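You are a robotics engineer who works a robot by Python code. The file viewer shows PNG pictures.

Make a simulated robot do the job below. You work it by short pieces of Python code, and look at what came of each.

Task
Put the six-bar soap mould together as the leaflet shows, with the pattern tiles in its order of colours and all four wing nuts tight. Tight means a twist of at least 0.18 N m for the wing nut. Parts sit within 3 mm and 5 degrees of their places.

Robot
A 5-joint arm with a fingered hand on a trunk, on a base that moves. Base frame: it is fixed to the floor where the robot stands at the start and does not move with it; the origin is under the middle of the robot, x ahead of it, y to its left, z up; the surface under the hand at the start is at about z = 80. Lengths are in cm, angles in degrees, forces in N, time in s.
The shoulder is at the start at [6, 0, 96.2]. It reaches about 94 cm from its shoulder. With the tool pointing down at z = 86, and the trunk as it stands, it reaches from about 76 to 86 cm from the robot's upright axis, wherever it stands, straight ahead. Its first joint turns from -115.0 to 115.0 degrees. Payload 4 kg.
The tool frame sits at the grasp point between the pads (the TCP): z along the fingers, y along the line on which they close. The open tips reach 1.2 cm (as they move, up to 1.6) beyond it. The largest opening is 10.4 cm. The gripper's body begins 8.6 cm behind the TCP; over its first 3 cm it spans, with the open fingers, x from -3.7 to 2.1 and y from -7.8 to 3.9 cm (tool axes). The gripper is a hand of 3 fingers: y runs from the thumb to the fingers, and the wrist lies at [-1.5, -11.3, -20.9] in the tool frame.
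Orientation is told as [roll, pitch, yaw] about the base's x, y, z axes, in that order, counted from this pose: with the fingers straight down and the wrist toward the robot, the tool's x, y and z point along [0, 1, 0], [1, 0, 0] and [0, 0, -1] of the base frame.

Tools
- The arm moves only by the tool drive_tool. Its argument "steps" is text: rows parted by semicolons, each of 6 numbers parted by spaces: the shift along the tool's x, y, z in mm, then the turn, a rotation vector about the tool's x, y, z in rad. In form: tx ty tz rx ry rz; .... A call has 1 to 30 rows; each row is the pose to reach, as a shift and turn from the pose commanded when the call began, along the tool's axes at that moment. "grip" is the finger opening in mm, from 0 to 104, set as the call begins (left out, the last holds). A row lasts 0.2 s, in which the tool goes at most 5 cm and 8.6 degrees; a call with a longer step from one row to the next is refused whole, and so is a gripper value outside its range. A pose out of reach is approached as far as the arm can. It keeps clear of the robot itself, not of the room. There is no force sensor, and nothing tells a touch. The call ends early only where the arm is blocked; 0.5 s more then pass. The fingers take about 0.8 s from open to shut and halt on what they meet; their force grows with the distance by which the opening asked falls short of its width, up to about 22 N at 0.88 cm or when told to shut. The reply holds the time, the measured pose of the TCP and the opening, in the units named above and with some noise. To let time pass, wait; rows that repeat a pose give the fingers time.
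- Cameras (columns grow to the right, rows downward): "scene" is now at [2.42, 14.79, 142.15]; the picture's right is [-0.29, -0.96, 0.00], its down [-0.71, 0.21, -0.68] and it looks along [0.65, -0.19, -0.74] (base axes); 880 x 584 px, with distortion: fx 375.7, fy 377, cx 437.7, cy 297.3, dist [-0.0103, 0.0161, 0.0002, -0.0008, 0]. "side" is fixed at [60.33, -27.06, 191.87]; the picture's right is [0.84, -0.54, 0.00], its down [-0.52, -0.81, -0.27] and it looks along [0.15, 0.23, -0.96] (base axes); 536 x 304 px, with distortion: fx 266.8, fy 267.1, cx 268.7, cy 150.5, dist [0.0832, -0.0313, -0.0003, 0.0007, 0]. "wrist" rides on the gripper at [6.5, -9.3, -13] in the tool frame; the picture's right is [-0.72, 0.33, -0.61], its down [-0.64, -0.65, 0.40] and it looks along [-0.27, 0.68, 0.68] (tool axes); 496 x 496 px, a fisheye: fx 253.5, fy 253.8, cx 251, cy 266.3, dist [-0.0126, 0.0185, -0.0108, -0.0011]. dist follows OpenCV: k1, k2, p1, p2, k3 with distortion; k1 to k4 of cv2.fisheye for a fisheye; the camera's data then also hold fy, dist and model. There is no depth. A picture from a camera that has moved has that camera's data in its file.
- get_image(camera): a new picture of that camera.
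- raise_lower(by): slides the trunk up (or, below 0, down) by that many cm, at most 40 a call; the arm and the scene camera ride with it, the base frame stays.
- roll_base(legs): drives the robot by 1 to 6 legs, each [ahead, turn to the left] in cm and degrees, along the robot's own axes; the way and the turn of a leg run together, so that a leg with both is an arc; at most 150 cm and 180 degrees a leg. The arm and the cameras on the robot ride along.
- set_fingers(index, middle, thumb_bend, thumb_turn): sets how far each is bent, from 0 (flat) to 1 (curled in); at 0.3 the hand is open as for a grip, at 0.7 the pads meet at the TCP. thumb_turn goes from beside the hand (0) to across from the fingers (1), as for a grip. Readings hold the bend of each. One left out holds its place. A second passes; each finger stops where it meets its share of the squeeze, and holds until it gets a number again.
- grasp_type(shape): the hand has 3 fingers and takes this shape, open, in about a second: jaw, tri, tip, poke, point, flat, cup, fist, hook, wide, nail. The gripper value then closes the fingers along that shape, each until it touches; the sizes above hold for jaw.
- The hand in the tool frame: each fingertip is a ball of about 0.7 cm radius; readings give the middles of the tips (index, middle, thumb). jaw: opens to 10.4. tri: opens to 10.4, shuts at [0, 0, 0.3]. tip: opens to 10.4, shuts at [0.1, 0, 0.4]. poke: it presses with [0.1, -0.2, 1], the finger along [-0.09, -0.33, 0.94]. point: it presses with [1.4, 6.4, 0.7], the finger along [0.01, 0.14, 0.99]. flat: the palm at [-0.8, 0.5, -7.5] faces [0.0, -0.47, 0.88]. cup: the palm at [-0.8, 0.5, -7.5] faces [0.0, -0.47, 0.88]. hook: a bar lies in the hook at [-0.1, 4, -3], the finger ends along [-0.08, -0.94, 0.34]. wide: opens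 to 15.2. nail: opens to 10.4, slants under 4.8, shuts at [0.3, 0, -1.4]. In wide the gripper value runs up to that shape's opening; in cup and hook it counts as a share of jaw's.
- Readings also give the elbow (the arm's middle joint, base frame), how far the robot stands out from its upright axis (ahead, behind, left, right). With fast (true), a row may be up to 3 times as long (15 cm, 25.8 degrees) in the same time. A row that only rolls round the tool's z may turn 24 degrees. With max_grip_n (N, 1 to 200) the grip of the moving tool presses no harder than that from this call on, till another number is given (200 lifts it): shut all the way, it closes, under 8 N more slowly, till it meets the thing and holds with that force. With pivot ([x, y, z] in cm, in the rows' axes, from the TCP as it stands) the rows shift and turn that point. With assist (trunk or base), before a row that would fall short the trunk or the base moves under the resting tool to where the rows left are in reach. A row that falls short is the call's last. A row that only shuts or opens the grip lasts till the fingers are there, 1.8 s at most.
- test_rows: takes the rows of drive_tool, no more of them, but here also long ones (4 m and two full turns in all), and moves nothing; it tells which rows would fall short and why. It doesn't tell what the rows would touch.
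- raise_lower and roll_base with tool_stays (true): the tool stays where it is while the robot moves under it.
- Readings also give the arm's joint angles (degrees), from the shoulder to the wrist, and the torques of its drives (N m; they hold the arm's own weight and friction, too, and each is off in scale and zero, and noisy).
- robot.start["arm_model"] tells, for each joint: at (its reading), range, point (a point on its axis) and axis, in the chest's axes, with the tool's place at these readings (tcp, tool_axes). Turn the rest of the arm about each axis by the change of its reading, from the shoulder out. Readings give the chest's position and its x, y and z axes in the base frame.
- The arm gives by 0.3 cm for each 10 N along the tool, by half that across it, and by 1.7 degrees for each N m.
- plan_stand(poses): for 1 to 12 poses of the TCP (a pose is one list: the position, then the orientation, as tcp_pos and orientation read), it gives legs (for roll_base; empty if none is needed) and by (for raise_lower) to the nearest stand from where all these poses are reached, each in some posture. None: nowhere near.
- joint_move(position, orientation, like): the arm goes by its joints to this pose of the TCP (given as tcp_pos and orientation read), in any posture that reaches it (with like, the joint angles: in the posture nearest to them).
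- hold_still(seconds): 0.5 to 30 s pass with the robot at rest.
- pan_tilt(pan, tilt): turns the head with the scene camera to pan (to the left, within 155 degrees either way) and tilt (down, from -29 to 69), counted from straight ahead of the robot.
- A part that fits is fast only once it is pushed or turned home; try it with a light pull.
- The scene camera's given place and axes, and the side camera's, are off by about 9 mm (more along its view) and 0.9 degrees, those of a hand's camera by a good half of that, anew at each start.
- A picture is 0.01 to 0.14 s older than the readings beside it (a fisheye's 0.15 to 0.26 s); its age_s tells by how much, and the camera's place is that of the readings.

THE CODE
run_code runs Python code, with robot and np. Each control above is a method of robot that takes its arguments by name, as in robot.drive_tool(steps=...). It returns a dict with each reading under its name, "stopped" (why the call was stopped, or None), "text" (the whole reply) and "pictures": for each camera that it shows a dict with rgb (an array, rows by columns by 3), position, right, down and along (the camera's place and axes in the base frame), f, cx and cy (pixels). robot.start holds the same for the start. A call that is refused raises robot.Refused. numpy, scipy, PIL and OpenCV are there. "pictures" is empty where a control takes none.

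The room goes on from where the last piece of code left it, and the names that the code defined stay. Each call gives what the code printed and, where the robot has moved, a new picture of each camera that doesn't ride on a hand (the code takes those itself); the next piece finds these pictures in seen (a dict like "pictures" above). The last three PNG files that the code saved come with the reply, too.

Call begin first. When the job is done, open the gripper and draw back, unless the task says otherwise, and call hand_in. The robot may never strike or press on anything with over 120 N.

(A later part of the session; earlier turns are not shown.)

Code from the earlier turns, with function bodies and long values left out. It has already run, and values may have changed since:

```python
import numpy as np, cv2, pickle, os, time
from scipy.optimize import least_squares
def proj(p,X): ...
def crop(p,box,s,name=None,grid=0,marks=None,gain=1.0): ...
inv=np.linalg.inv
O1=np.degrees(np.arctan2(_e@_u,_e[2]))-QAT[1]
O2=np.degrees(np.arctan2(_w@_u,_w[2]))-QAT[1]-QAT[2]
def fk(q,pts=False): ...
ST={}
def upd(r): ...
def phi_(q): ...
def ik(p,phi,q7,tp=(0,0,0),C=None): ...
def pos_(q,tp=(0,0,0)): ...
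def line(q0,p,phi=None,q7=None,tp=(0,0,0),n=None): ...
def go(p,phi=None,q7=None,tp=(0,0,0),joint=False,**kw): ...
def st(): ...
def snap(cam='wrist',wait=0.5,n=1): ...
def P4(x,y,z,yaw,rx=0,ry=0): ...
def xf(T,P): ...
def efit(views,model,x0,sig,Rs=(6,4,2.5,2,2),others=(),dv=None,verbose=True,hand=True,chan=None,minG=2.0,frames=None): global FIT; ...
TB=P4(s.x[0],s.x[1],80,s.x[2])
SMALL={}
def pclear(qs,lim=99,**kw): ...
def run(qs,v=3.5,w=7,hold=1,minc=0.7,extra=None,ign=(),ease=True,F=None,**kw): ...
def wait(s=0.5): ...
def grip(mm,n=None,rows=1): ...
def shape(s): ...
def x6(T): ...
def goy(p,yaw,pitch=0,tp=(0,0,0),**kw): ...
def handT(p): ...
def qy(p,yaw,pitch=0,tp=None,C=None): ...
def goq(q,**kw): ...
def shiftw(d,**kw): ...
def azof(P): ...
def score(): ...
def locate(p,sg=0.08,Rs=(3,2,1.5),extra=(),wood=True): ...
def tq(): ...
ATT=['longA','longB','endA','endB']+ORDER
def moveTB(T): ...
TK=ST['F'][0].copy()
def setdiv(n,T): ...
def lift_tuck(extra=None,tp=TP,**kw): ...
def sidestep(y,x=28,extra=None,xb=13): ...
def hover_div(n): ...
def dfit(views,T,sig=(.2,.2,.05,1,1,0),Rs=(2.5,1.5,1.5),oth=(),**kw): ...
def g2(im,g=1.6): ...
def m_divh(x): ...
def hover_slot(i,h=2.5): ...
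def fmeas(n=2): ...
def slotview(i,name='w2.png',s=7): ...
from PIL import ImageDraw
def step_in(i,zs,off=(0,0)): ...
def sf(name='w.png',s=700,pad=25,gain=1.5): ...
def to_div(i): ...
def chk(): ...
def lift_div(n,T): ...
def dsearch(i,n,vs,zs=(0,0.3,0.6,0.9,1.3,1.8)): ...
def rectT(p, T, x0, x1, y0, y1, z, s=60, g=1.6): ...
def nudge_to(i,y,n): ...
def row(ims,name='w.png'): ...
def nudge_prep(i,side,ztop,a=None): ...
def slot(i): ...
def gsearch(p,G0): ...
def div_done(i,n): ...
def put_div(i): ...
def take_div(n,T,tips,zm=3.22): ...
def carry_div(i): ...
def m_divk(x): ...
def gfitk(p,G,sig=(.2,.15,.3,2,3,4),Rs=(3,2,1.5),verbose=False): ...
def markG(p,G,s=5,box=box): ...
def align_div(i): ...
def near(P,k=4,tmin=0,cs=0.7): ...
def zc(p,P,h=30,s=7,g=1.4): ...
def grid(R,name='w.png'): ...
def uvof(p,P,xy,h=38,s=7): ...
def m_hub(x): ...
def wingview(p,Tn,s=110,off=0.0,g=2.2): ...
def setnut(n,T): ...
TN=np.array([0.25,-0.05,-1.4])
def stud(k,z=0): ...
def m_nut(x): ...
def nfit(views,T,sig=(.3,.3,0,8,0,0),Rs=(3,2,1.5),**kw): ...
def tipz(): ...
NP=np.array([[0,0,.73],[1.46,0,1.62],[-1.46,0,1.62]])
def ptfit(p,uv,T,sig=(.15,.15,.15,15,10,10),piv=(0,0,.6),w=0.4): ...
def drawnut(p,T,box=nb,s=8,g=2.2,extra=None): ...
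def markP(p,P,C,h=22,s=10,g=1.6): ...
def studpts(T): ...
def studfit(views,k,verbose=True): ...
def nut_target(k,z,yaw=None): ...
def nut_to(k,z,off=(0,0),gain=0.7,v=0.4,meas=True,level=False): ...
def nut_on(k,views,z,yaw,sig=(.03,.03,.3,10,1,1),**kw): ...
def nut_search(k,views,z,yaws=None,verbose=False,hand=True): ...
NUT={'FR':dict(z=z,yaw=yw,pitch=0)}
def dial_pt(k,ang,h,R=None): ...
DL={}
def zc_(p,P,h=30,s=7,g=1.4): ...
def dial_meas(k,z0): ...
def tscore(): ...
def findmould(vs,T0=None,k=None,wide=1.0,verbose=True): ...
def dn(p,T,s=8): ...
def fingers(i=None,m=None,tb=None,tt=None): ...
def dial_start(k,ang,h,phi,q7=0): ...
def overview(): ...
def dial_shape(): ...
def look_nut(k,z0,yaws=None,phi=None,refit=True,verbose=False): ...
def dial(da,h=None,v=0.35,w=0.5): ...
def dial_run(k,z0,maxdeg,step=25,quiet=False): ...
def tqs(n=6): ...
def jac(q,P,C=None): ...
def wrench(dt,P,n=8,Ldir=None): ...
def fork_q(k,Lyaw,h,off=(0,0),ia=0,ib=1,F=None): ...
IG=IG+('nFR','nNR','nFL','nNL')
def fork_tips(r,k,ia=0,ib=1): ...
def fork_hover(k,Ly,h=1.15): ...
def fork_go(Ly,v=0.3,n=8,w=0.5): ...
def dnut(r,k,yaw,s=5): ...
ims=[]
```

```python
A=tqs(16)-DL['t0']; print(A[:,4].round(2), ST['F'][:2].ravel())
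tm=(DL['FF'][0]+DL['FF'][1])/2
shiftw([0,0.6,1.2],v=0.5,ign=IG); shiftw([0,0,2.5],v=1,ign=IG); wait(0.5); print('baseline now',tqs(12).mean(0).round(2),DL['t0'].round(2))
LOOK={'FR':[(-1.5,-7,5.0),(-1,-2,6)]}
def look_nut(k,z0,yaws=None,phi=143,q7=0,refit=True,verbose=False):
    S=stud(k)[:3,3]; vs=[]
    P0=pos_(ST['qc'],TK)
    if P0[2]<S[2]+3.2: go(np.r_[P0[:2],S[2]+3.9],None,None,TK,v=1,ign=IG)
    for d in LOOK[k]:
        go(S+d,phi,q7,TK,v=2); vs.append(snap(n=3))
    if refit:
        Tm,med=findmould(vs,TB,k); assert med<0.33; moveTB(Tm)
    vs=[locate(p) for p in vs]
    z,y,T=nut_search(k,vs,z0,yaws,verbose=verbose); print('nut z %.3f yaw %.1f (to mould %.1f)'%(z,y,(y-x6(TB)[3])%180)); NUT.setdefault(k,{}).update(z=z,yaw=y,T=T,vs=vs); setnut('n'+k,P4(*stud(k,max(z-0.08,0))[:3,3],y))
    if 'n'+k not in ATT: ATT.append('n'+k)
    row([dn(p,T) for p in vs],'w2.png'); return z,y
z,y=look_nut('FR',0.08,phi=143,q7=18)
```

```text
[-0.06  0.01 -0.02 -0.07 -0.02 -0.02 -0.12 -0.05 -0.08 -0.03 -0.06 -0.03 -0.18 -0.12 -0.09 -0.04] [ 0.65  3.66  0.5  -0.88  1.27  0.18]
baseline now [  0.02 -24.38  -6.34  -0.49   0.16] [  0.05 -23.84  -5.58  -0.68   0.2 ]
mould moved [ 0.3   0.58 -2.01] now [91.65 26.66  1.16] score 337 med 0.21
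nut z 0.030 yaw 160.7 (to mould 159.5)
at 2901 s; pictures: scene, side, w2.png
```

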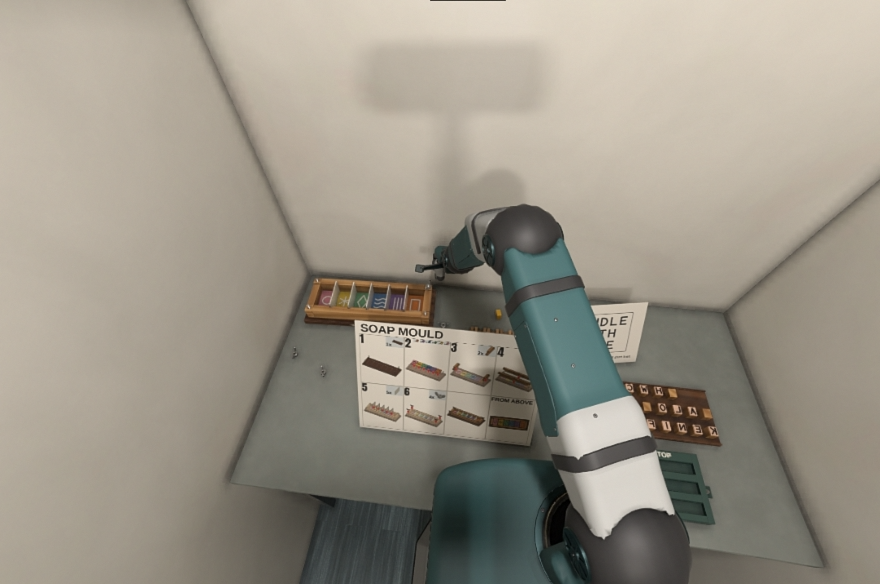

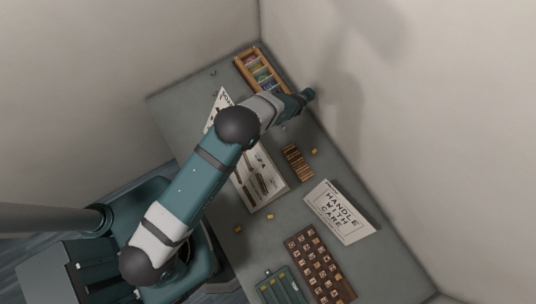

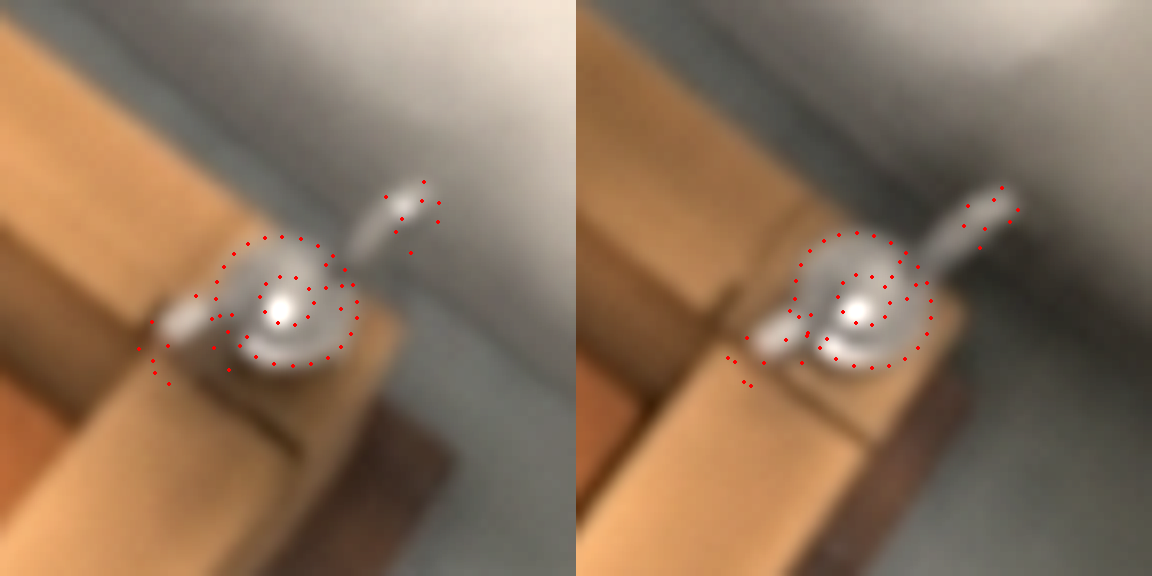

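```python
def maxg(N): return upd(robot.drive_tool(steps='0 0 0 0 0 0',max_grip_n=N))
go(stud('FR')[:3,3]+[-1.5,-3,8],146,10,TK,v=2)
grip(45,200,rows=2); shape('tip'); grip(40,200,rows=3); print(ST['F'].ravel(),ST['r']['bend'])
TH=[]
for cfg in [(0.58,None,0.6,0.81),(0.58,None,0.6,0.81),(0.63,None,0.65,0.81),(0.67,None,0.69,0.81),(0.71,None,0.73,0.81),(0.75,None,0.77,0.81),(0.58,None,0.6,0.81),(0.58,None,0.6,0.86),(0.66,None,0.68,0.86),(0.58,None,0.6,0.76),(0.68,None,0.7,0.76),(0.58,None,0.6,0.81)]:
    fingers(*cfg); wait(0.5); print(cfg,ST['F'].ravel(),ST['r']['bend']); TH.append((cfg,ST['F'].copy()))
```

```text
[ 0.    2.68  0.35 -0.87 -0.43 -4.65 -0.04 -2.83  0.26] [0.54, 0.93, 0.56, 1.0]
(0.58, None, 0.6, 0.81) [ 0.55  2.35  0.47 -0.87 -0.43 -4.65  2.43 -2.27  0.08] [0.57, 0.93, 0.59, 0.85]
(0.58, None, 0.6, 0.81) [ 0.55  2.35  0.47 -0.87 -0.43 -4.65  2.43 -2.27  0.08] [0.57, 0.93, 0.59, 0.85]
(0.63, None, 0.65, 0.81) [ 0.52  1.59  0.42 -0.87 -0.43 -4.65  2.49 -1.73  0.22] [0.63, 0.93, 0.64, 0.86]
(0.67, None, 0.69, 0.81) [ 0.59  1.07  0.4  -0.87 -0.43 -4.65  2.4  -1.19  0.22] [0.66, 0.93, 0.7, 0.86]
(0.71, None, 0.73, 0.81) [ 0.55  0.52  0.3  -0.87 -0.43 -4.65  2.41 -0.38  0.04] [0.71, 0.93, 0.73, 0.87]
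(0.75, None, 0.77, 0.81) [ 0.47 -0.5  -0.41 -0.87 -0.43 -4.65  2.37  0.23 -0.27] [0.75, 0.93, 0.79, 0.89]
(0.58, None, 0.6, 0.81) [ 0.54  2.46  0.45 -0.87 -0.43 -4.65  2.5  -2.33  0.16] [0.57, 0.93, 0.6, 0.85]
(0.58, None, 0.6, 0.86) [ 0.54  2.46  0.45 -0.87 -0.43 -4.65  1.94 -2.31  0.25] [0.57, 0.93, 0.6, 0.9]
(0.66, None, 0.68, 0.86) [ 0.6   1.36  0.46 -0.87 -0.43 -4.65  1.81 -1.31  0.3 ] [0.65, 0.93, 0.68, 0.91]
(0.58, None, 0.6, 0.76) [ 0.6   2.35  0.34 -0.87 -0.43 -4.65  3.13 -2.25 -0.02] [0.57, 0.93, 0.6, 0.8]
(0.68, None, 0.7, 0.76) [ 0.62  0.98  0.34 -0.87 -0.43 -4.65  2.97 -1.02  0.02] [0.68, 0.93, 0.71, 0.81]
(0.58, None, 0.6, 0.81) [ 0.55  2.4   0.35 -0.87 -0.43 -4.65  2.48 -2.31  0.07] [0.57, 0.93, 0.59, 0.85]
at 2929 s; pictures: scene, side
```

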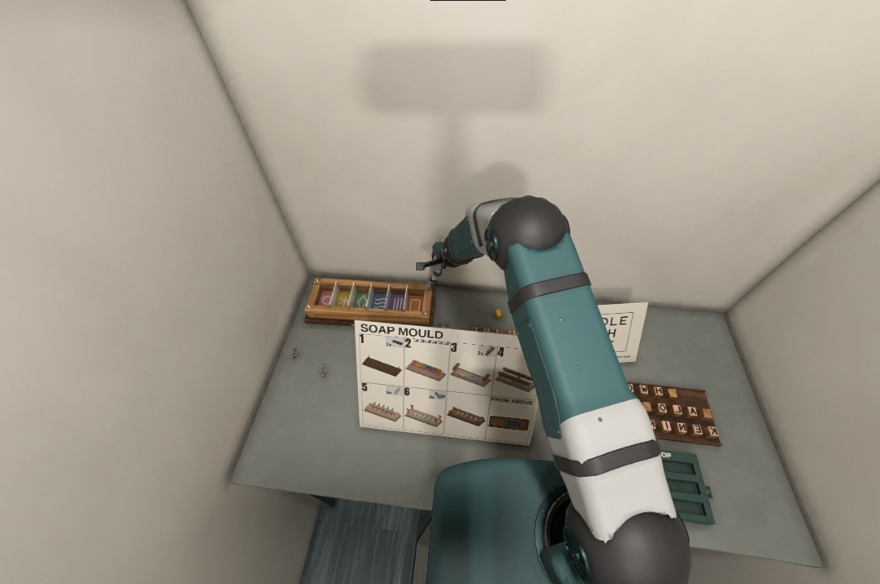

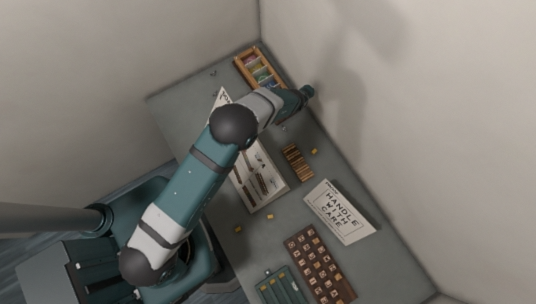

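```python
def offF(turn):
    xt=12.4*(1-turn)+0.08; dx=xt-0.57; y=np.sqrt(max(1.5**2-(dx/2)**2,0.2)); zt=0.33-0.035*xt**2*0.85
    return np.array([[0.57,y-0.03,0.4],[-0.87,-0.43,-4.65],[xt,-y-0.03,zt]])
def fork_q(k,Lyaw,h,off=(0,0),F=None):
    ia,ib=DL.get('ij',(0,1)); F=DL['FF'] if F is None else F; tm=(F[ia]+F[ib])/2; L=(F[ia]-F[ib])/np.linalg.norm(F[ia]-F[ib]); P=stud(k,h)[:3,3]+np.r_[off,0]
    el=np.radians(DL.get('el',0)); d=np.array([np.cos(np.radians(Lyaw))*np.cos(el),np.sin(np.radians(Lyaw))*np.cos(el),-np.sin(el)])
    def f(x):
        q=ik(P,x[0],x[1],tm)
        return np.ones(3)*9 if q is None else (ST['C0']@fk(q))[:3,:3]@L-d
    s=least_squares(f,[143.,0.]); assert s.cost<1e-8,s.x; return ik(P,s.x[0],s.x[1],tm)
def ftm(): ia,ib=DL['ij']; return (DL['FF'][ia]+DL['FF'][ib])/2
def off_hover(k,Ly,turn,h=1.05,el=0):
    DL.update(k=k,Ly=Ly,h=h,off=np.zeros(2),dh=0.0,FF=offF(turn),ij=(0,2),turn=turn,el=el)
    q=fork_q(k,Ly,h); tm=ftm(); P=pos_(q,tm); print('q',q,'phi %.1f'%phi_(q),pclear([q],1.5),'open tips',(xf(ST['C0']@fk(q),ST['F'][[0,2]])-stud(k)[:3,3]).round(2).ravel())
    if pos_(ST['qc'],tm)[2]>105:
        goq(ik(P+[-3,0,27],max(phi_(q),150),q[4],tm)); go(P+[-1,0,12],max(phi_(q),148),q[4],tm,v=2.5)
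    go(P+[0,0,3.5],phi_(q),q[4],tm,v=2); go(P+[0,0,1.6],phi_(q),q[4],tm,v=1,ign=IG)
    p=snap(n=3); r=locate(p); c=xf(handT(r),tm)[0]-stud(k)[:3,3]; print('centre',c.round(2),'cam',(r['position']-p['position']).round(2),'med %.2f'%np.median(np.abs(FIT['es'][0])))
    assert np.abs(c[:2]).max()<0.4
    DL['off']=-c[:2]*0.6; DL['dh']=-(c[2]-h-1.6)*0.6
    go(P+np.r_[DL['off'],DL['dh']],phi_(q),q[4],tm,v=0.5,ign=IG); wait(0.5); DL['t0']=tqs(14).mean(0); print('baseline',DL['t0'].round(2))
    return off_meas(0)
def off_meas(n=10):
    k=DL['k']; out=''
    if n:
        A=tqs(n)-DL['t0']; dt=A.mean(0); W,sd=wrench(dt,stud(k,DL['h'])[:3,3],n); DL['W']=W; DL['dt']=dt; out='F %s Mz %.3f dq7 %.3f (sd %.2f)'%(W[:3].round(1),W[5],dt[4],A[:,4].std())
    p=snap(wait=0,n=2); r=locate(p,sg=0.12); DL['r']=r; t=xf(handT(r),ST['F'][[0,2]])-stud(k)[:3,3]; DL['dc']=r['position']-p['position']; DL['tips']=t
    ang=np.degrees(np.arctan2(t[:,1],t[:,0])); R=np.hypot(t[:,0],t[:,1]); DL['R2']=R; DL['A2']=ang
    print('Ly %.0f'%DL['Ly'],'R',R.round(2),'ang',ang.round(0),'z',t[:,2].round(2),out,'bend',ST['r']['bend'],'cam',DL['dc'][:2].round(2),'med %.2f'%np.median(np.abs(FIT['es'][0])))
    return dnut(r,k,NUT[k]['yaw'])
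im0=off_hover('FR',161-180+24,0.81); im0.resize((720,720)).save('w.png')
```

```text
q [-23.406  75.473  65.391   4.814 -25.341] phi 145.7 {'back': 1.29, 'studs': 1.41, 'endA': 0.46, 'longA': 0.89, 'nFR': 0.75} open tips [ 2.42  0.99  0.99 -2.34 -0.84  1.22]
centre [-0.05  0.11  2.52] cam [ 0.03  0.09 -0.11] med 0.27
baseline [  0.21 -25.49  -6.8   -0.47   0.19]
Ly 5 R [2.72 2.37] ang [  23. -161.] z [0.96 1.19]  bend [0.57, 0.93, 0.59, 0.85] cam [-0.05  0.02] med 0.26
at 2939 s; pictures: scene, side, w.png
```

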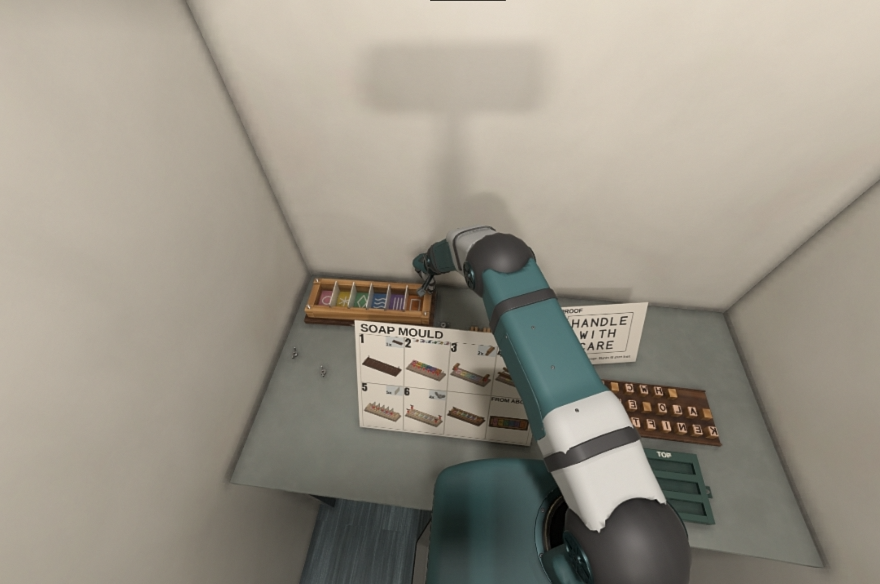

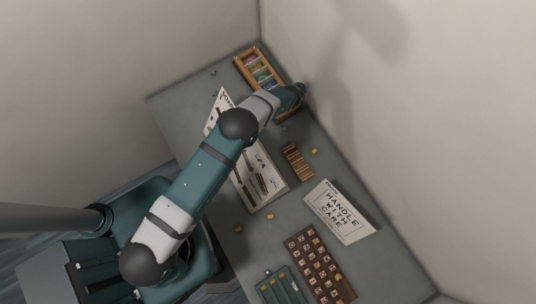

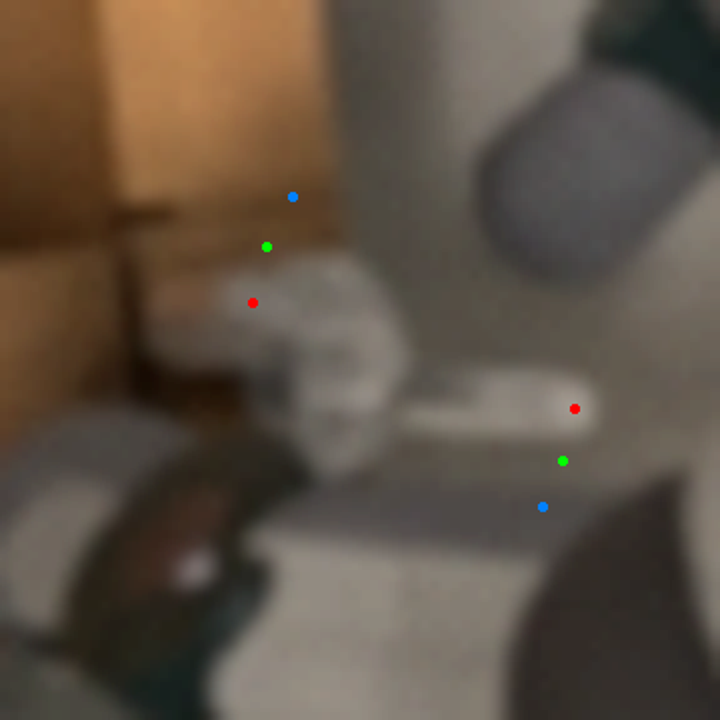

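```python
ims=[]
for N in (8,12,16):
    maxg(N); fingers(0.76,None,0.77); wait(1.0); print('N',N,end=' '); ims.append(off_meas(10).resize((540,540)))
    if DL['W'][5]<-0.27 or np.hypot(*DL['dc'][:2])>0.3: break
row(ims)
```

```text
N 8 Ly 5 R [1.48 1.56] ang [  15. -174.] z [1.19 0.99] F [ 1.6  4.1 -0.7] Mz -0.081 dq7 0.235 (sd 0.03) bend [0.69, 0.93, 0.68, 0.87] cam [-0.03  0.03] med 0.26
N 12 Ly 5 R [1.29 1.37] ang [  19. -174.] z [1.28 1.  ] F [ 2.1  5.2 -0.6] Mz -0.132 dq7 0.317 (sd 0.04) bend [0.7, 0.93, 0.68, 0.87] cam [0.01 0.01] med 0.30
N 16 Ly 5 R [1.28 1.48] ang [  19. -172.] z [1.27 0.98] F [ 2.1  4.9 -0.6] Mz -0.157 dq7 0.320 (sd 0.05) bend [0.7, 0.93, 0.68, 0.87] cam [0.02 0.02] med 0.28
at 2954 s; pictures: scene, side, w.png
```

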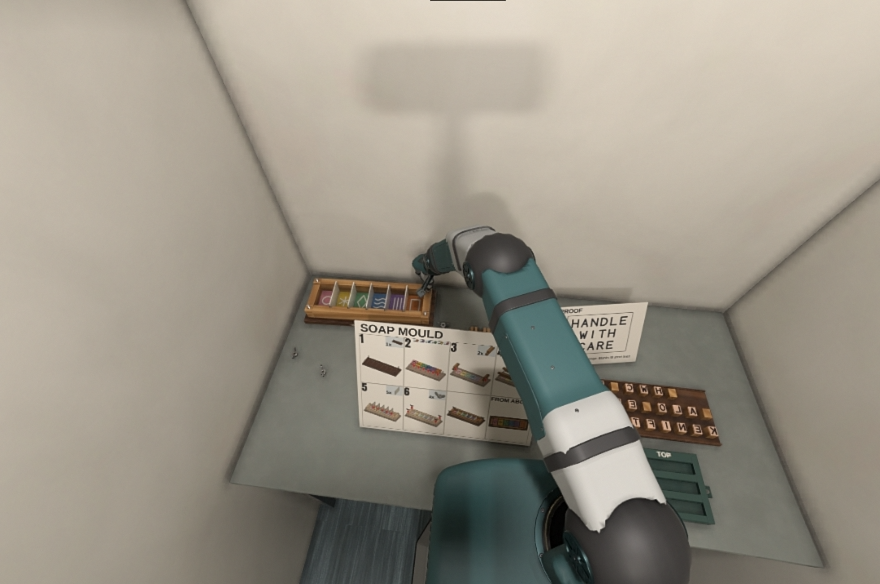

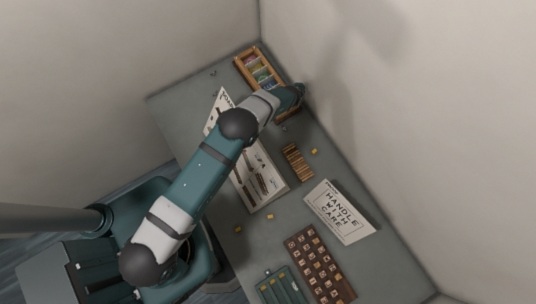

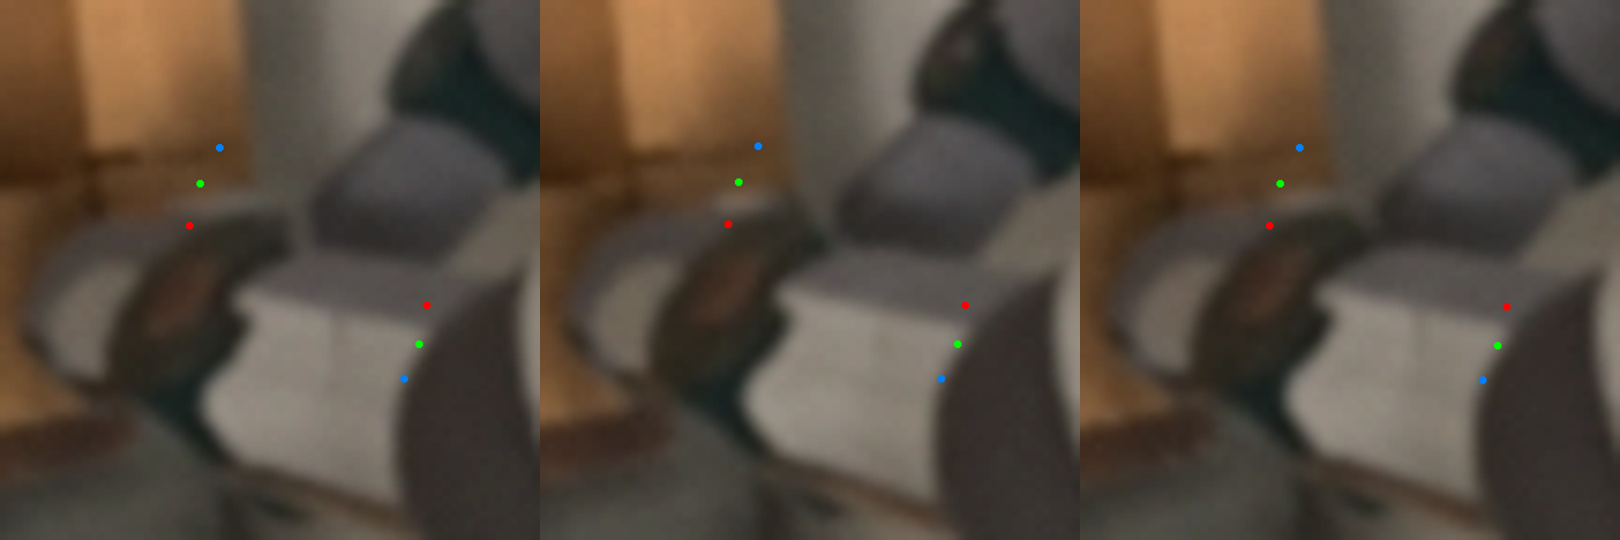

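```python
maxg(200); fingers(0.58,None,0.6); wait(0.5); off_meas(10)
shiftw([0,0,3],v=1,ign=IG)
GD=[]; tm=ftm()
rng=np.random.default_rng(0)
poses=[((94,8,92),146,-25),((94,8,92),136,0),((94,8,92),146,25),((94,8,92),150,50),((94,8,92),140,50),((94,8,92),150,-50),((94,8,92),138,-45),((92,8,92),156,0),((88,8,93),156,30),((88,8,93),158,-30),((88,8,100),152,0),((92,8,102),140,20),((94,16,93),133,-15),((94,22,92),143,10),((94,22,92),150,-20),((94,8,91),143,0)]
for P,ph,q7 in poses:
    q=ik(np.array(P,float),ph,q7,tm)
    try: go(np.array(P,float),ph,q7,tm,v=3,w=8,minc=1.0)
    except AssertionError as e: print(P,ph,q7,e); continue
    wait(0.5); GD.append((ST['q'].copy(),tqs(10).mean(0)))
def gbasis(q):
    ph=np.radians(q[1]+q[2]+q[3]); r=np.radians(q[4]); a1=np.radians(q[1]+O1); a2=np.radians(q[1]+q[2]+O2)
    b5=[1,np.sin(ph),np.cos(ph)*np.cos(r),np.cos(ph)*np.sin(r)]
    return [[1],b5+[np.sin(a2),np.sin(a1)],b5+[np.sin(a2)],b5,[1,np.sin(ph)*np.sin(r),np.sin(ph)*np.cos(r)]]
def gfit_():
    global GC; GC=[]
    for j in range(5):
        Xb=np.array([gbasis(q)[j] for q,t in GD]); yb=np.array([t[j] for q,t in GD]); lam=np.diag([0]+[ (1e-5 if j in(1,2) else 1e-4)]*(Xb.shape[1]-1))
        c=np.linalg.solve(Xb.T@Xb+lam,Xb.T@yb); GC.append(c); print(j,c.round(2),'rms %.3f'%np.std(Xb@c-yb))
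gfit_()
def grav(q): return np.array([np.dot(b,c) for b,c in zip(gbasis(q),GC)])
```

```text
Ly 5 R [2.68 2.41] ang [  22. -162.] z [0.95 1.04] F [-0.1  0.1  0.1] Mz 0.019 dq7 -0.008 (sd 0.06) bend [0.56, 0.93, 0.6, 0.85] cam [-0.03  0.04] med 0.25
0 [0.1] rms 0.107
1 [ -2.47  -1.22  -0.17   0.02  -8.11 -16.86] rms 0.092
2 [-0.76 -1.24  0.08  0.05 -7.42] rms 0.066
3 [ 0.07 -0.94  0.03  0.08] rms 0.011
4 [ 0.14 -0.01  0.09] rms 0.016
at 3047 s; pictures: scene, side
```

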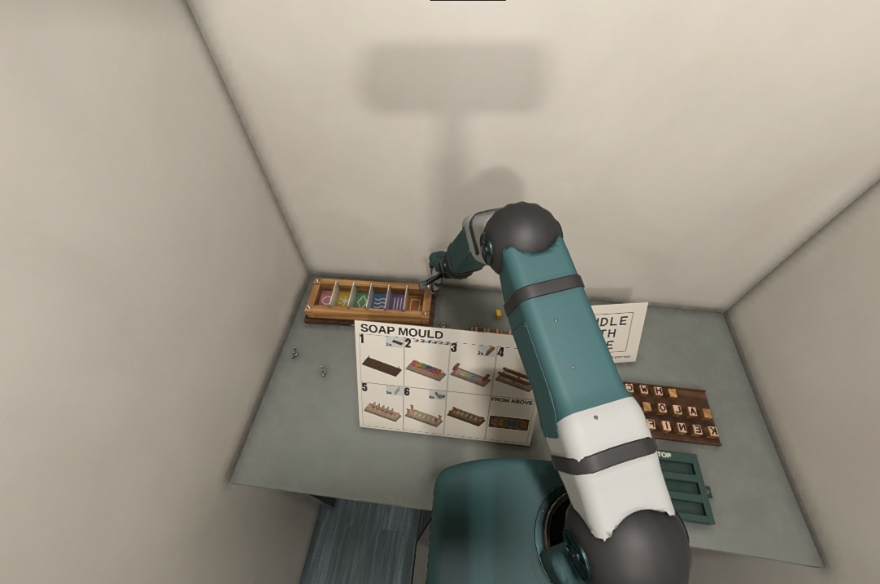

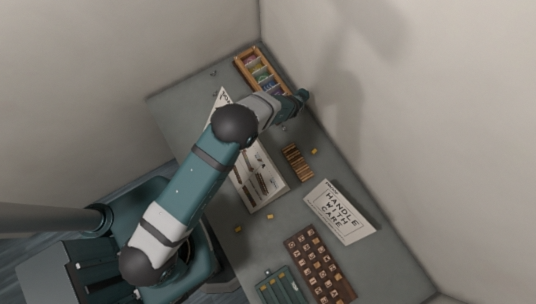

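```python
def off_meas(n=10):
    k=DL['k']; out=''
    if n:
        A=tqs(n)-DL['t0']-(grav(ST['q'])-grav(DL['q0'])); dt=A.mean(0); W,sd=wrench(dt,stud(k,DL['h'])[:3,3],n); DL['W']=W; DL['dt']=dt; out='F %s Mz %.3f dq7 %.3f (sd %.2f)'%(W[:3].round(1),W[5],dt[4],A[:,4].std())
    else: DL['q0']=ST['q'].copy()
    p=snap(wait=0,n=2); r=locate(p,sg=0.12); DL['r']=r; DL['med']=np.median(np.abs(FIT['es'][0])); t=xf(handT(r),ST['F'][[0,2]])-stud(k)[:3,3]; DL['dc']=r['position']-p['position']; DL['tips']=t
    ang=np.degrees(np.arctan2(t[:,1],t[:,0])); R=np.hypot(t[:,0],t[:,1]); DL['R2']=R; DL['A2']=ang
    print('Ly %.0f'%DL['Ly'],'R',R.round(2),'ang',ang.round(0),'z',t[:,2].round(2),out,'cam',DL['dc'][:2].round(2),'med %.2f'%DL['med'])
    return dnut(r,k,NUT[k]['yaw'])
def off_go(Ly,adm=0.02,n=8):
    k=DL['k']; W=DL['W']; DL['off']=DL['off']-np.clip(W[:2]*adm,-.12,.12); DL['dh']-=np.clip(W[2]*adm*0.5,-.05,.05)
    q=fork_q(k,Ly,DL['h']+DL['dh'],DL['off']); tm=ftm()
    run(line(ST['qc'],pos_(q,tm),phi_(q),q[4],tm),v=0.3,w=1.5,ign=IG); DL['Ly']=Ly; wait(0.5)
    return off_meas(n)
def off_open():
    maxg(200); fingers(0.58,None,0.6,DL['turn']); wait(0.5)
def off_close(N=16):
    maxg(6); fingers(0.76,None,0.77); wait(0.6); maxg(N); fingers(0.76,None,0.77); wait(0.8); return off_meas(8)
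z,y=look_nut('FR',0.05,phi=143,q7=18,yaws=[140,150,160])
off_hover('FR',y-180+27,0.81); ims=[off_close(16)]
Ly=DL['Ly']
for d in (0,3,6,10,14,18,22,26):
    ims.append(off_go(Ly-d))
    if DL['W'][5]<-0.29 or np.hypot(*DL['dc'][:2])>0.3 or DL['med']>0.55: break
grid([ims[:5],ims[5:]] if len(ims)>5 else [ims])
```

```text
mould moved [0.05 0.06 0.03] now [91.7  26.72  1.18] score 332 med 0.18
nut z 0.064 yaw 160.2 (to mould 159.0)
q [-23.605  75.763  64.502   5.843 -27.794] phi 146.1 {'back': 1.17, 'studs': 1.43, 'endA': 0.32, 'longA': 0.9, 'nFR': 0.72} open tips [ 2.33  1.12  0.95 -2.37 -0.81  1.08]
centre [0.02 0.11 2.54] cam [-0.02  0.09 -0.12] med 0.27
baseline [  0.11 -25.53  -6.88  -0.44   0.19]
Ly 7 R [2.61 2.48] ang [  24. -160.] z [0.96 1.1 ]  cam [0.03 0.07] med 0.32
Ly 7 R [1.32 1.56] ang [ 12. 178.] z [1.39 1.02] F [ 1.   6.3 -1.9] Mz -0.192 dq7 0.432 (sd 0.05) cam [0.01 0.09] med 0.30
Ly 7 R [1.31 1.56] ang [ 11. 179.] z [1.41 1.04] F [ 0.6  4.3 -1.1] Mz -0.176 dq7 0.332 (sd 0.04) cam [0.02 0.09] med 0.29
Ly 4 R [1.39 1.6 ] ang [ 11. 178.] z [1.25 1.1 ] F [ 0.2  4.2 -0.1] Mz -0.289 dq7 0.435 (sd 0.05) cam [-0.01  0.09] med 0.26
Ly 1 R [1.42 1.64] ang [  4. 176.] z [1.23 1.11] F [-0.4  2.6 -0.4] Mz -0.355 dq7 0.410 (sd 0.05) cam [0.07 0.1 ] med 0.25
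at 3080 s; pictures: scene, side, w2.png, w.png
```

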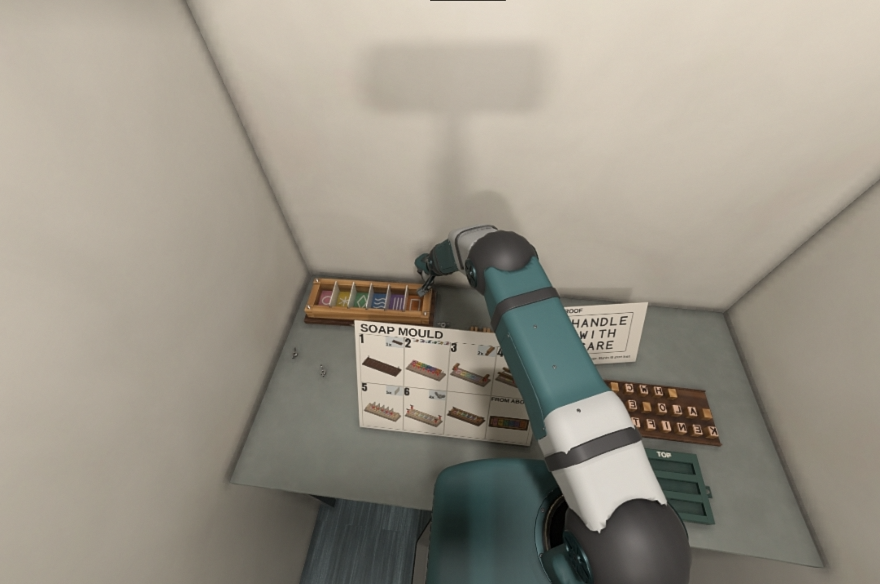

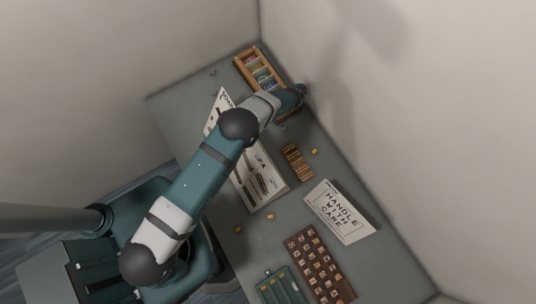

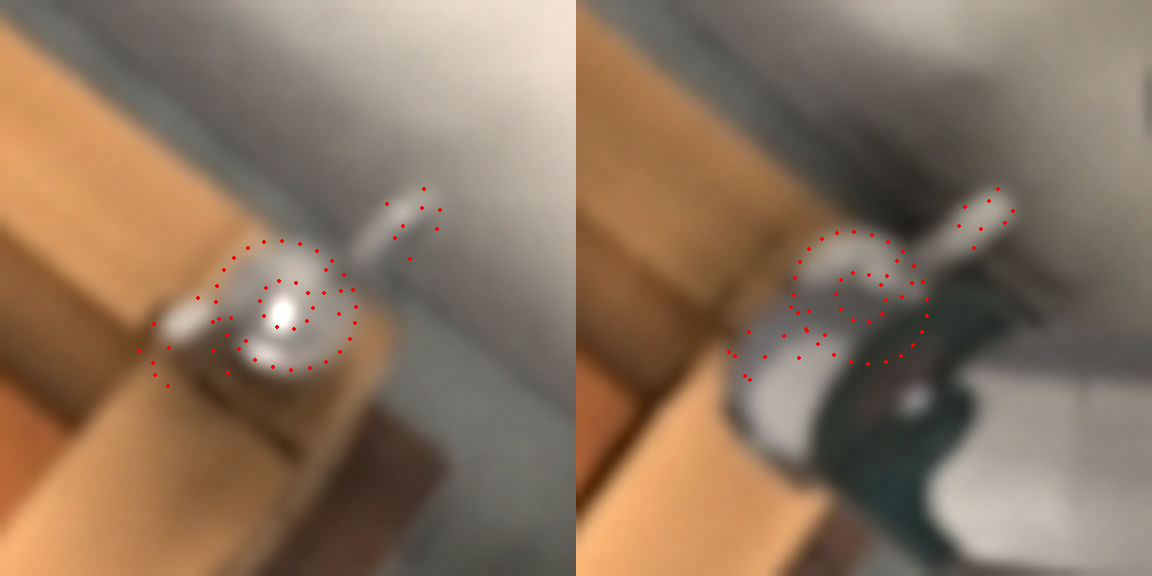

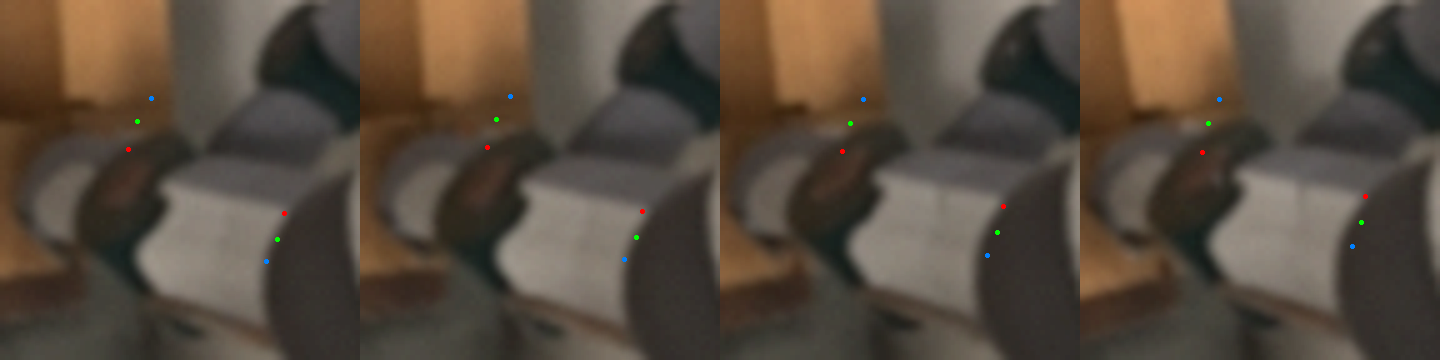

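```python
off_meas(14); off_open(); off_meas(14)
shiftw([0,0,3],v=1,ign=IG); fingers(None,None,0.6,1.0)
LOOK={'FR':[(-1.5,-7,5.0),(-1,-4.5,6)]}
z,y=look_nut('FR',0.05,phi=143,q7=18,yaws=[125,137,149,160])
```

```text
Ly 1 R [1.42 1.64] ang [  4. 176.] z [1.23 1.11] F [-0.5  2.5 -0.3] Mz -0.310 dq7 0.370 (sd 0.05) cam [0.06 0.1 ] med 0.23
Ly 1 R [2.61 2.66] ang [  13. -159.] z [1.01 1.07] F [ 0.1  0.1 -0.1] Mz -0.003 dq7 0.006 (sd 0.05) cam [0.01 0.05] med 0.28
mould moved [-0.02 -0.01  0.03] now [91.68 26.71  1.21] score 294 med 0.17
nut z 0.032 yaw 155.3 (to mould 154.1)
at 3098 s; pictures: scene, side, w2.png
```

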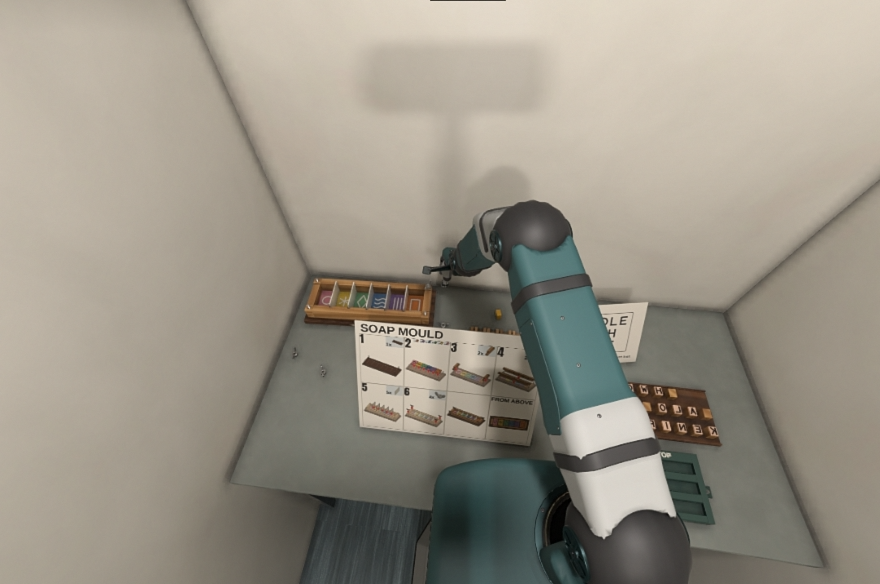

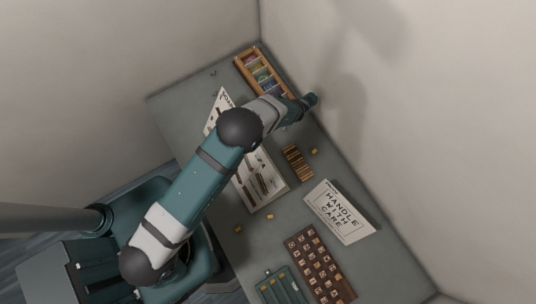

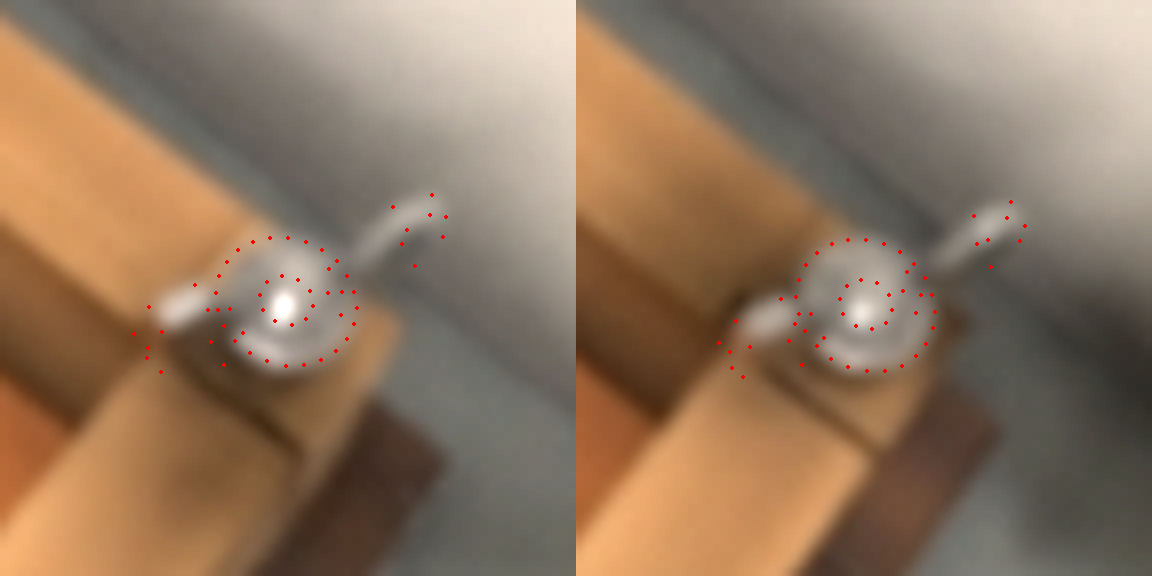

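```python
lift_tuck(); sidestep(6); st()
grip(104,200,rows=2); shape('nail'); grip(27,200,rows=3)
def hover_nut(n,a=None,pt=0,rel=90,search=True):
    Tn=SMALL[n][0]; Pn=Tn[:3,3]+[0,0,0.8]; a0=azof(Pn)
    if pos_(ST['qc'],TN)[2]>105:
        goq(qy(np.r_[Pn[0]+(3 if Pn[1]<25 else 0),Pn[1]-(0 if Pn[1]<25 else 8),112],a0,12,TN)); goy(Pn+[2,0,14] if Pn[1]<25 else Pn+[0,-5,14],a0,max(pt,8),TN,v=2.5)
    goy(Pn+[0,-1.5,7.5],a0,pt,TN,v=2); p=snap(n=3); best=None
    for dy in (-12,0,12):
        for dx in ((0,0),(.2,0),(-.2,0),(0,.2),(0,-.2)):
            T=nfit([p],Tn@P4(*dx,0,dy),verbose=False); s=score()
            if best is None or s>best[0]: best=(s,T)
    T=nfit([p],best[1],Rs=(1.5,1.5)); setnut(n,T); sf(s=600,pad=30,gain=1.8); return T
setnut('nut3',SMALL['nut3'][0]); T=hover_nut('nut3',pt=7)
a=x6(T)[3]-90; q=qy(T[:3,3]+[0,0,.85],a,7,TN); print(a,q,pclear([q],2)); q=qy(stud('NR',1.3)[:3,3],a+5,7,TN); print(q,pclear([q],2))
```

```text
base [  6.5   5.7 -47.9]
base [28.4  5.8  0.4]
t 3114.5 tcp [78.45, 6.32, 120.07] [10.9, 1.4, -17.2] gap 3.09 q [  3.2   1.2 133.9   7.9  18.2] phi 143.0 err [-0.05  0.08  0.01  0.04  0.07 -0.01] base [28.7, 5.8, 0.1] cz 129.18
fit [87.303  4.599 80.    87.704  0.     0.   ] sd [0.01 0.01 0.48] n [48] med 0.13
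-2.296301138303164 [  3.634  72.724  96.123 -18.858  -1.134] {'table': -0.22, 'leaf': 1.03, 'nut3': -0.21}
[ -2.025  62.992 102.998 -15.998  -0.315] {'studs': 0.81, 'endA': 0.21, 'longB': 0.77, 'nFR': 1.81}
at 3126 s; pictures: scene, side, w.png
```

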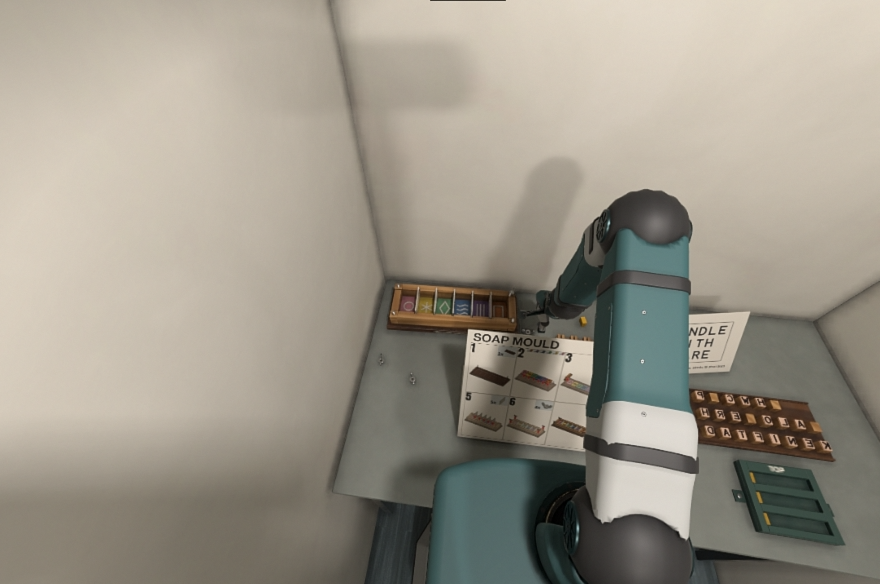

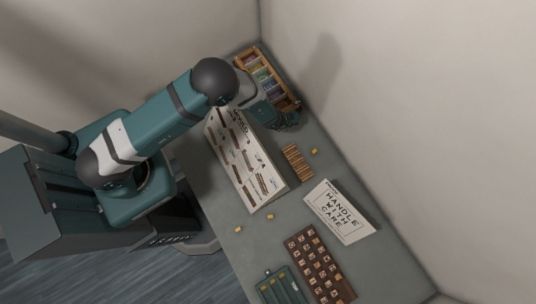

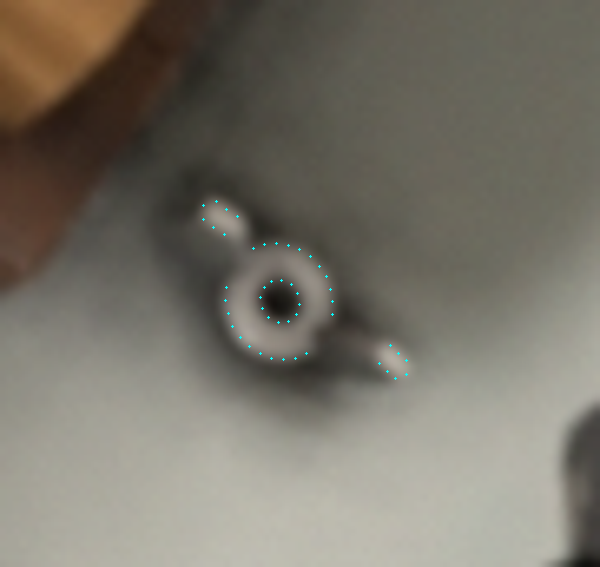

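```python
n='nut3'; Pn=T[:3,3].copy(); a=x6(T)[3]-90
goy(Pn+[0,0,4],a,7,TN,v=1.5); goy(Pn+[0,0,2.1],a,7,TN,v=0.8,ign=(n,))
p=snap(n=3); T=nfit([p],T,hand=False); t=xf(inv(T)@handT(p),ST['F'][[0,2]]); print('tips in nut',t.round(2))
m=t.mean(0); d=-T[:3,:3]@np.array([m[0]+0.08,m[1],0])*0.7
shiftw(d+[0,0,1.0-t[0,2]],v=0.5,ign=(n,'table')); wait(0.5); print(tipz())
P=pos_(ST['qc'],TN)
goy(P+[1.6,0,-0.1],a,4,TN,v=0.4,ign=(n,'table')); goy(P+[3.6,0,-0.18],a,1.5,TN,v=0.4,ign=(n,'table')); wait(0.5); print(tipz())
goy(P+[3.0,0,-0.18],a,1.5,TN,v=0.4,ign=(n,'table'))
p=snap(n=3); best=None
for dy in (-25,-12,0,12,25):
    for dx in ((0,0),(.3,0),(-.3,0),(0,.3),(0,-.3)):
        T1=nfit([p],P4(*(Pn+[3.0,0,0]),x6(T)[3]+dy)@P4(*dx,0,0),verbose=False,hand=False); s=score()
        if best is None or s>best[0]: best=(s,T1)
T=nfit([p],best[1],hand=False,Rs=(1.5,1.5)); setnut(n,T); print('tips in nut',xf(inv(T)@handT(p),ST['F'][[0,2]]).round(2)); sf(s=700,pad=40,gain=2.1)
```

```text
fit [87.233  4.642 80.    87.461  0.     0.   ] sd [0.01 0.01 0.41] n [46] med 0.31
tips in nut [[-0.07 -2.24  1.67]
 [-0.1   1.86  2.36]]
[81.03 81.72]
[81.26 81.59]
fit [89.916  4.722 80.    64.345  0.     0.   ] sd [0.03 0.02 1.3 ] n [19] med 0.19
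tips in nut [[ 0.91 -2.35  1.22]
 [-0.7   1.51  1.54]]
at 3137 s; pictures: scene, side, w.png
```

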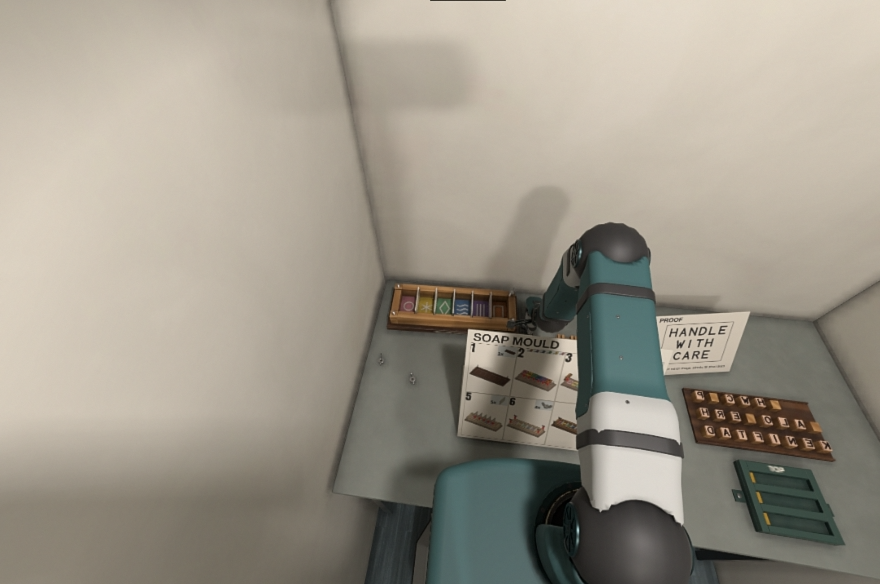

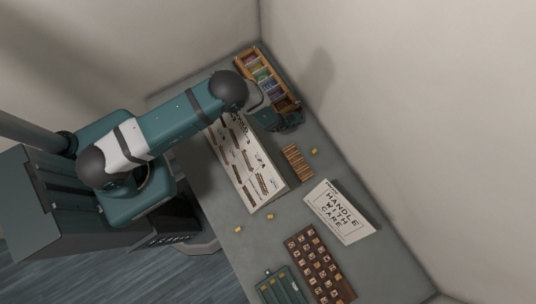

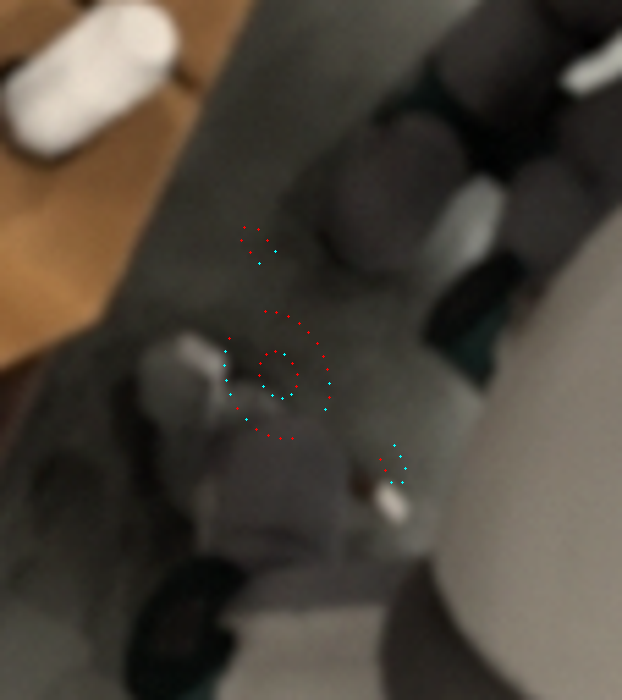

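```python
P=pos_(ST['qc'],TN); goy(P+[0,0,3],a,4,TN,v=0.6,ign=(n,'table'))
def find_nut(n,c,yaw,rad=1.5,dyaw=(-20,0,20),p=None,hand=True):
    p=snap(n=3) if p is None else p; best=None
    for dy in dyaw:
        for dx in np.arange(-rad,rad+.01,0.3):
            for dyy in np.arange(-min(rad,0.6),min(rad,0.6)+.01,0.3):
                T1=nfit([p],P4(c[0]+dx,c[1]+dyy,80,yaw+dy),verbose=False,Rs=(2.5,1.5),hand=hand); s=score()
                if best is None or s>best[0]: best=(s,T1)
    T=nfit([p],best[1],Rs=(1.5,1.5),hand=hand); setnut(n,T); print('score',round(score(),1)); sf(s=600,pad=35,gain=1.9); return T
goy(np.array([89.5,2.2,86.5]),a,5,TN,v=1.2,ign=(n,))
T=find_nut(n,[88.6,4.65],85)
for pt in (0,2,4): print(pt,pclear([qy(T[:3,3]+[0,0,.85],x6(T)[3]-90,pt,TN)],2),pclear([qy(stud('NR',1.3)[:3,3],4,pt,TN)],2))
```

```text
fit [88.521  4.722 80.    86.568  0.     0.   ] sd [0.01 0.01 0.41] n [48] med 0.15
score 44.5
0 {'table': -0.08, 'leaf': -0.24, 'base': 1.86, 'nut3': -0.32} {'leaf': 0.26, 'studs': 0.78, 'endA': 0.36, 'longB': 0.87}
2 {'table': -0.15, 'leaf': 0.37, 'base': 1.86, 'nut3': -0.32} {'leaf': 1.0, 'studs': 0.77, 'endA': 0.28, 'longB': 0.81}
4 {'table': -0.22, 'leaf': 0.97, 'base': 1.87, 'nut3': -0.33} {'leaf': 1.74, 'studs': 0.77, 'endA': 0.21, 'longB': 0.76, 'nFR': 1.97}
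at 3141 s; pictures: scene, side, w.png
```

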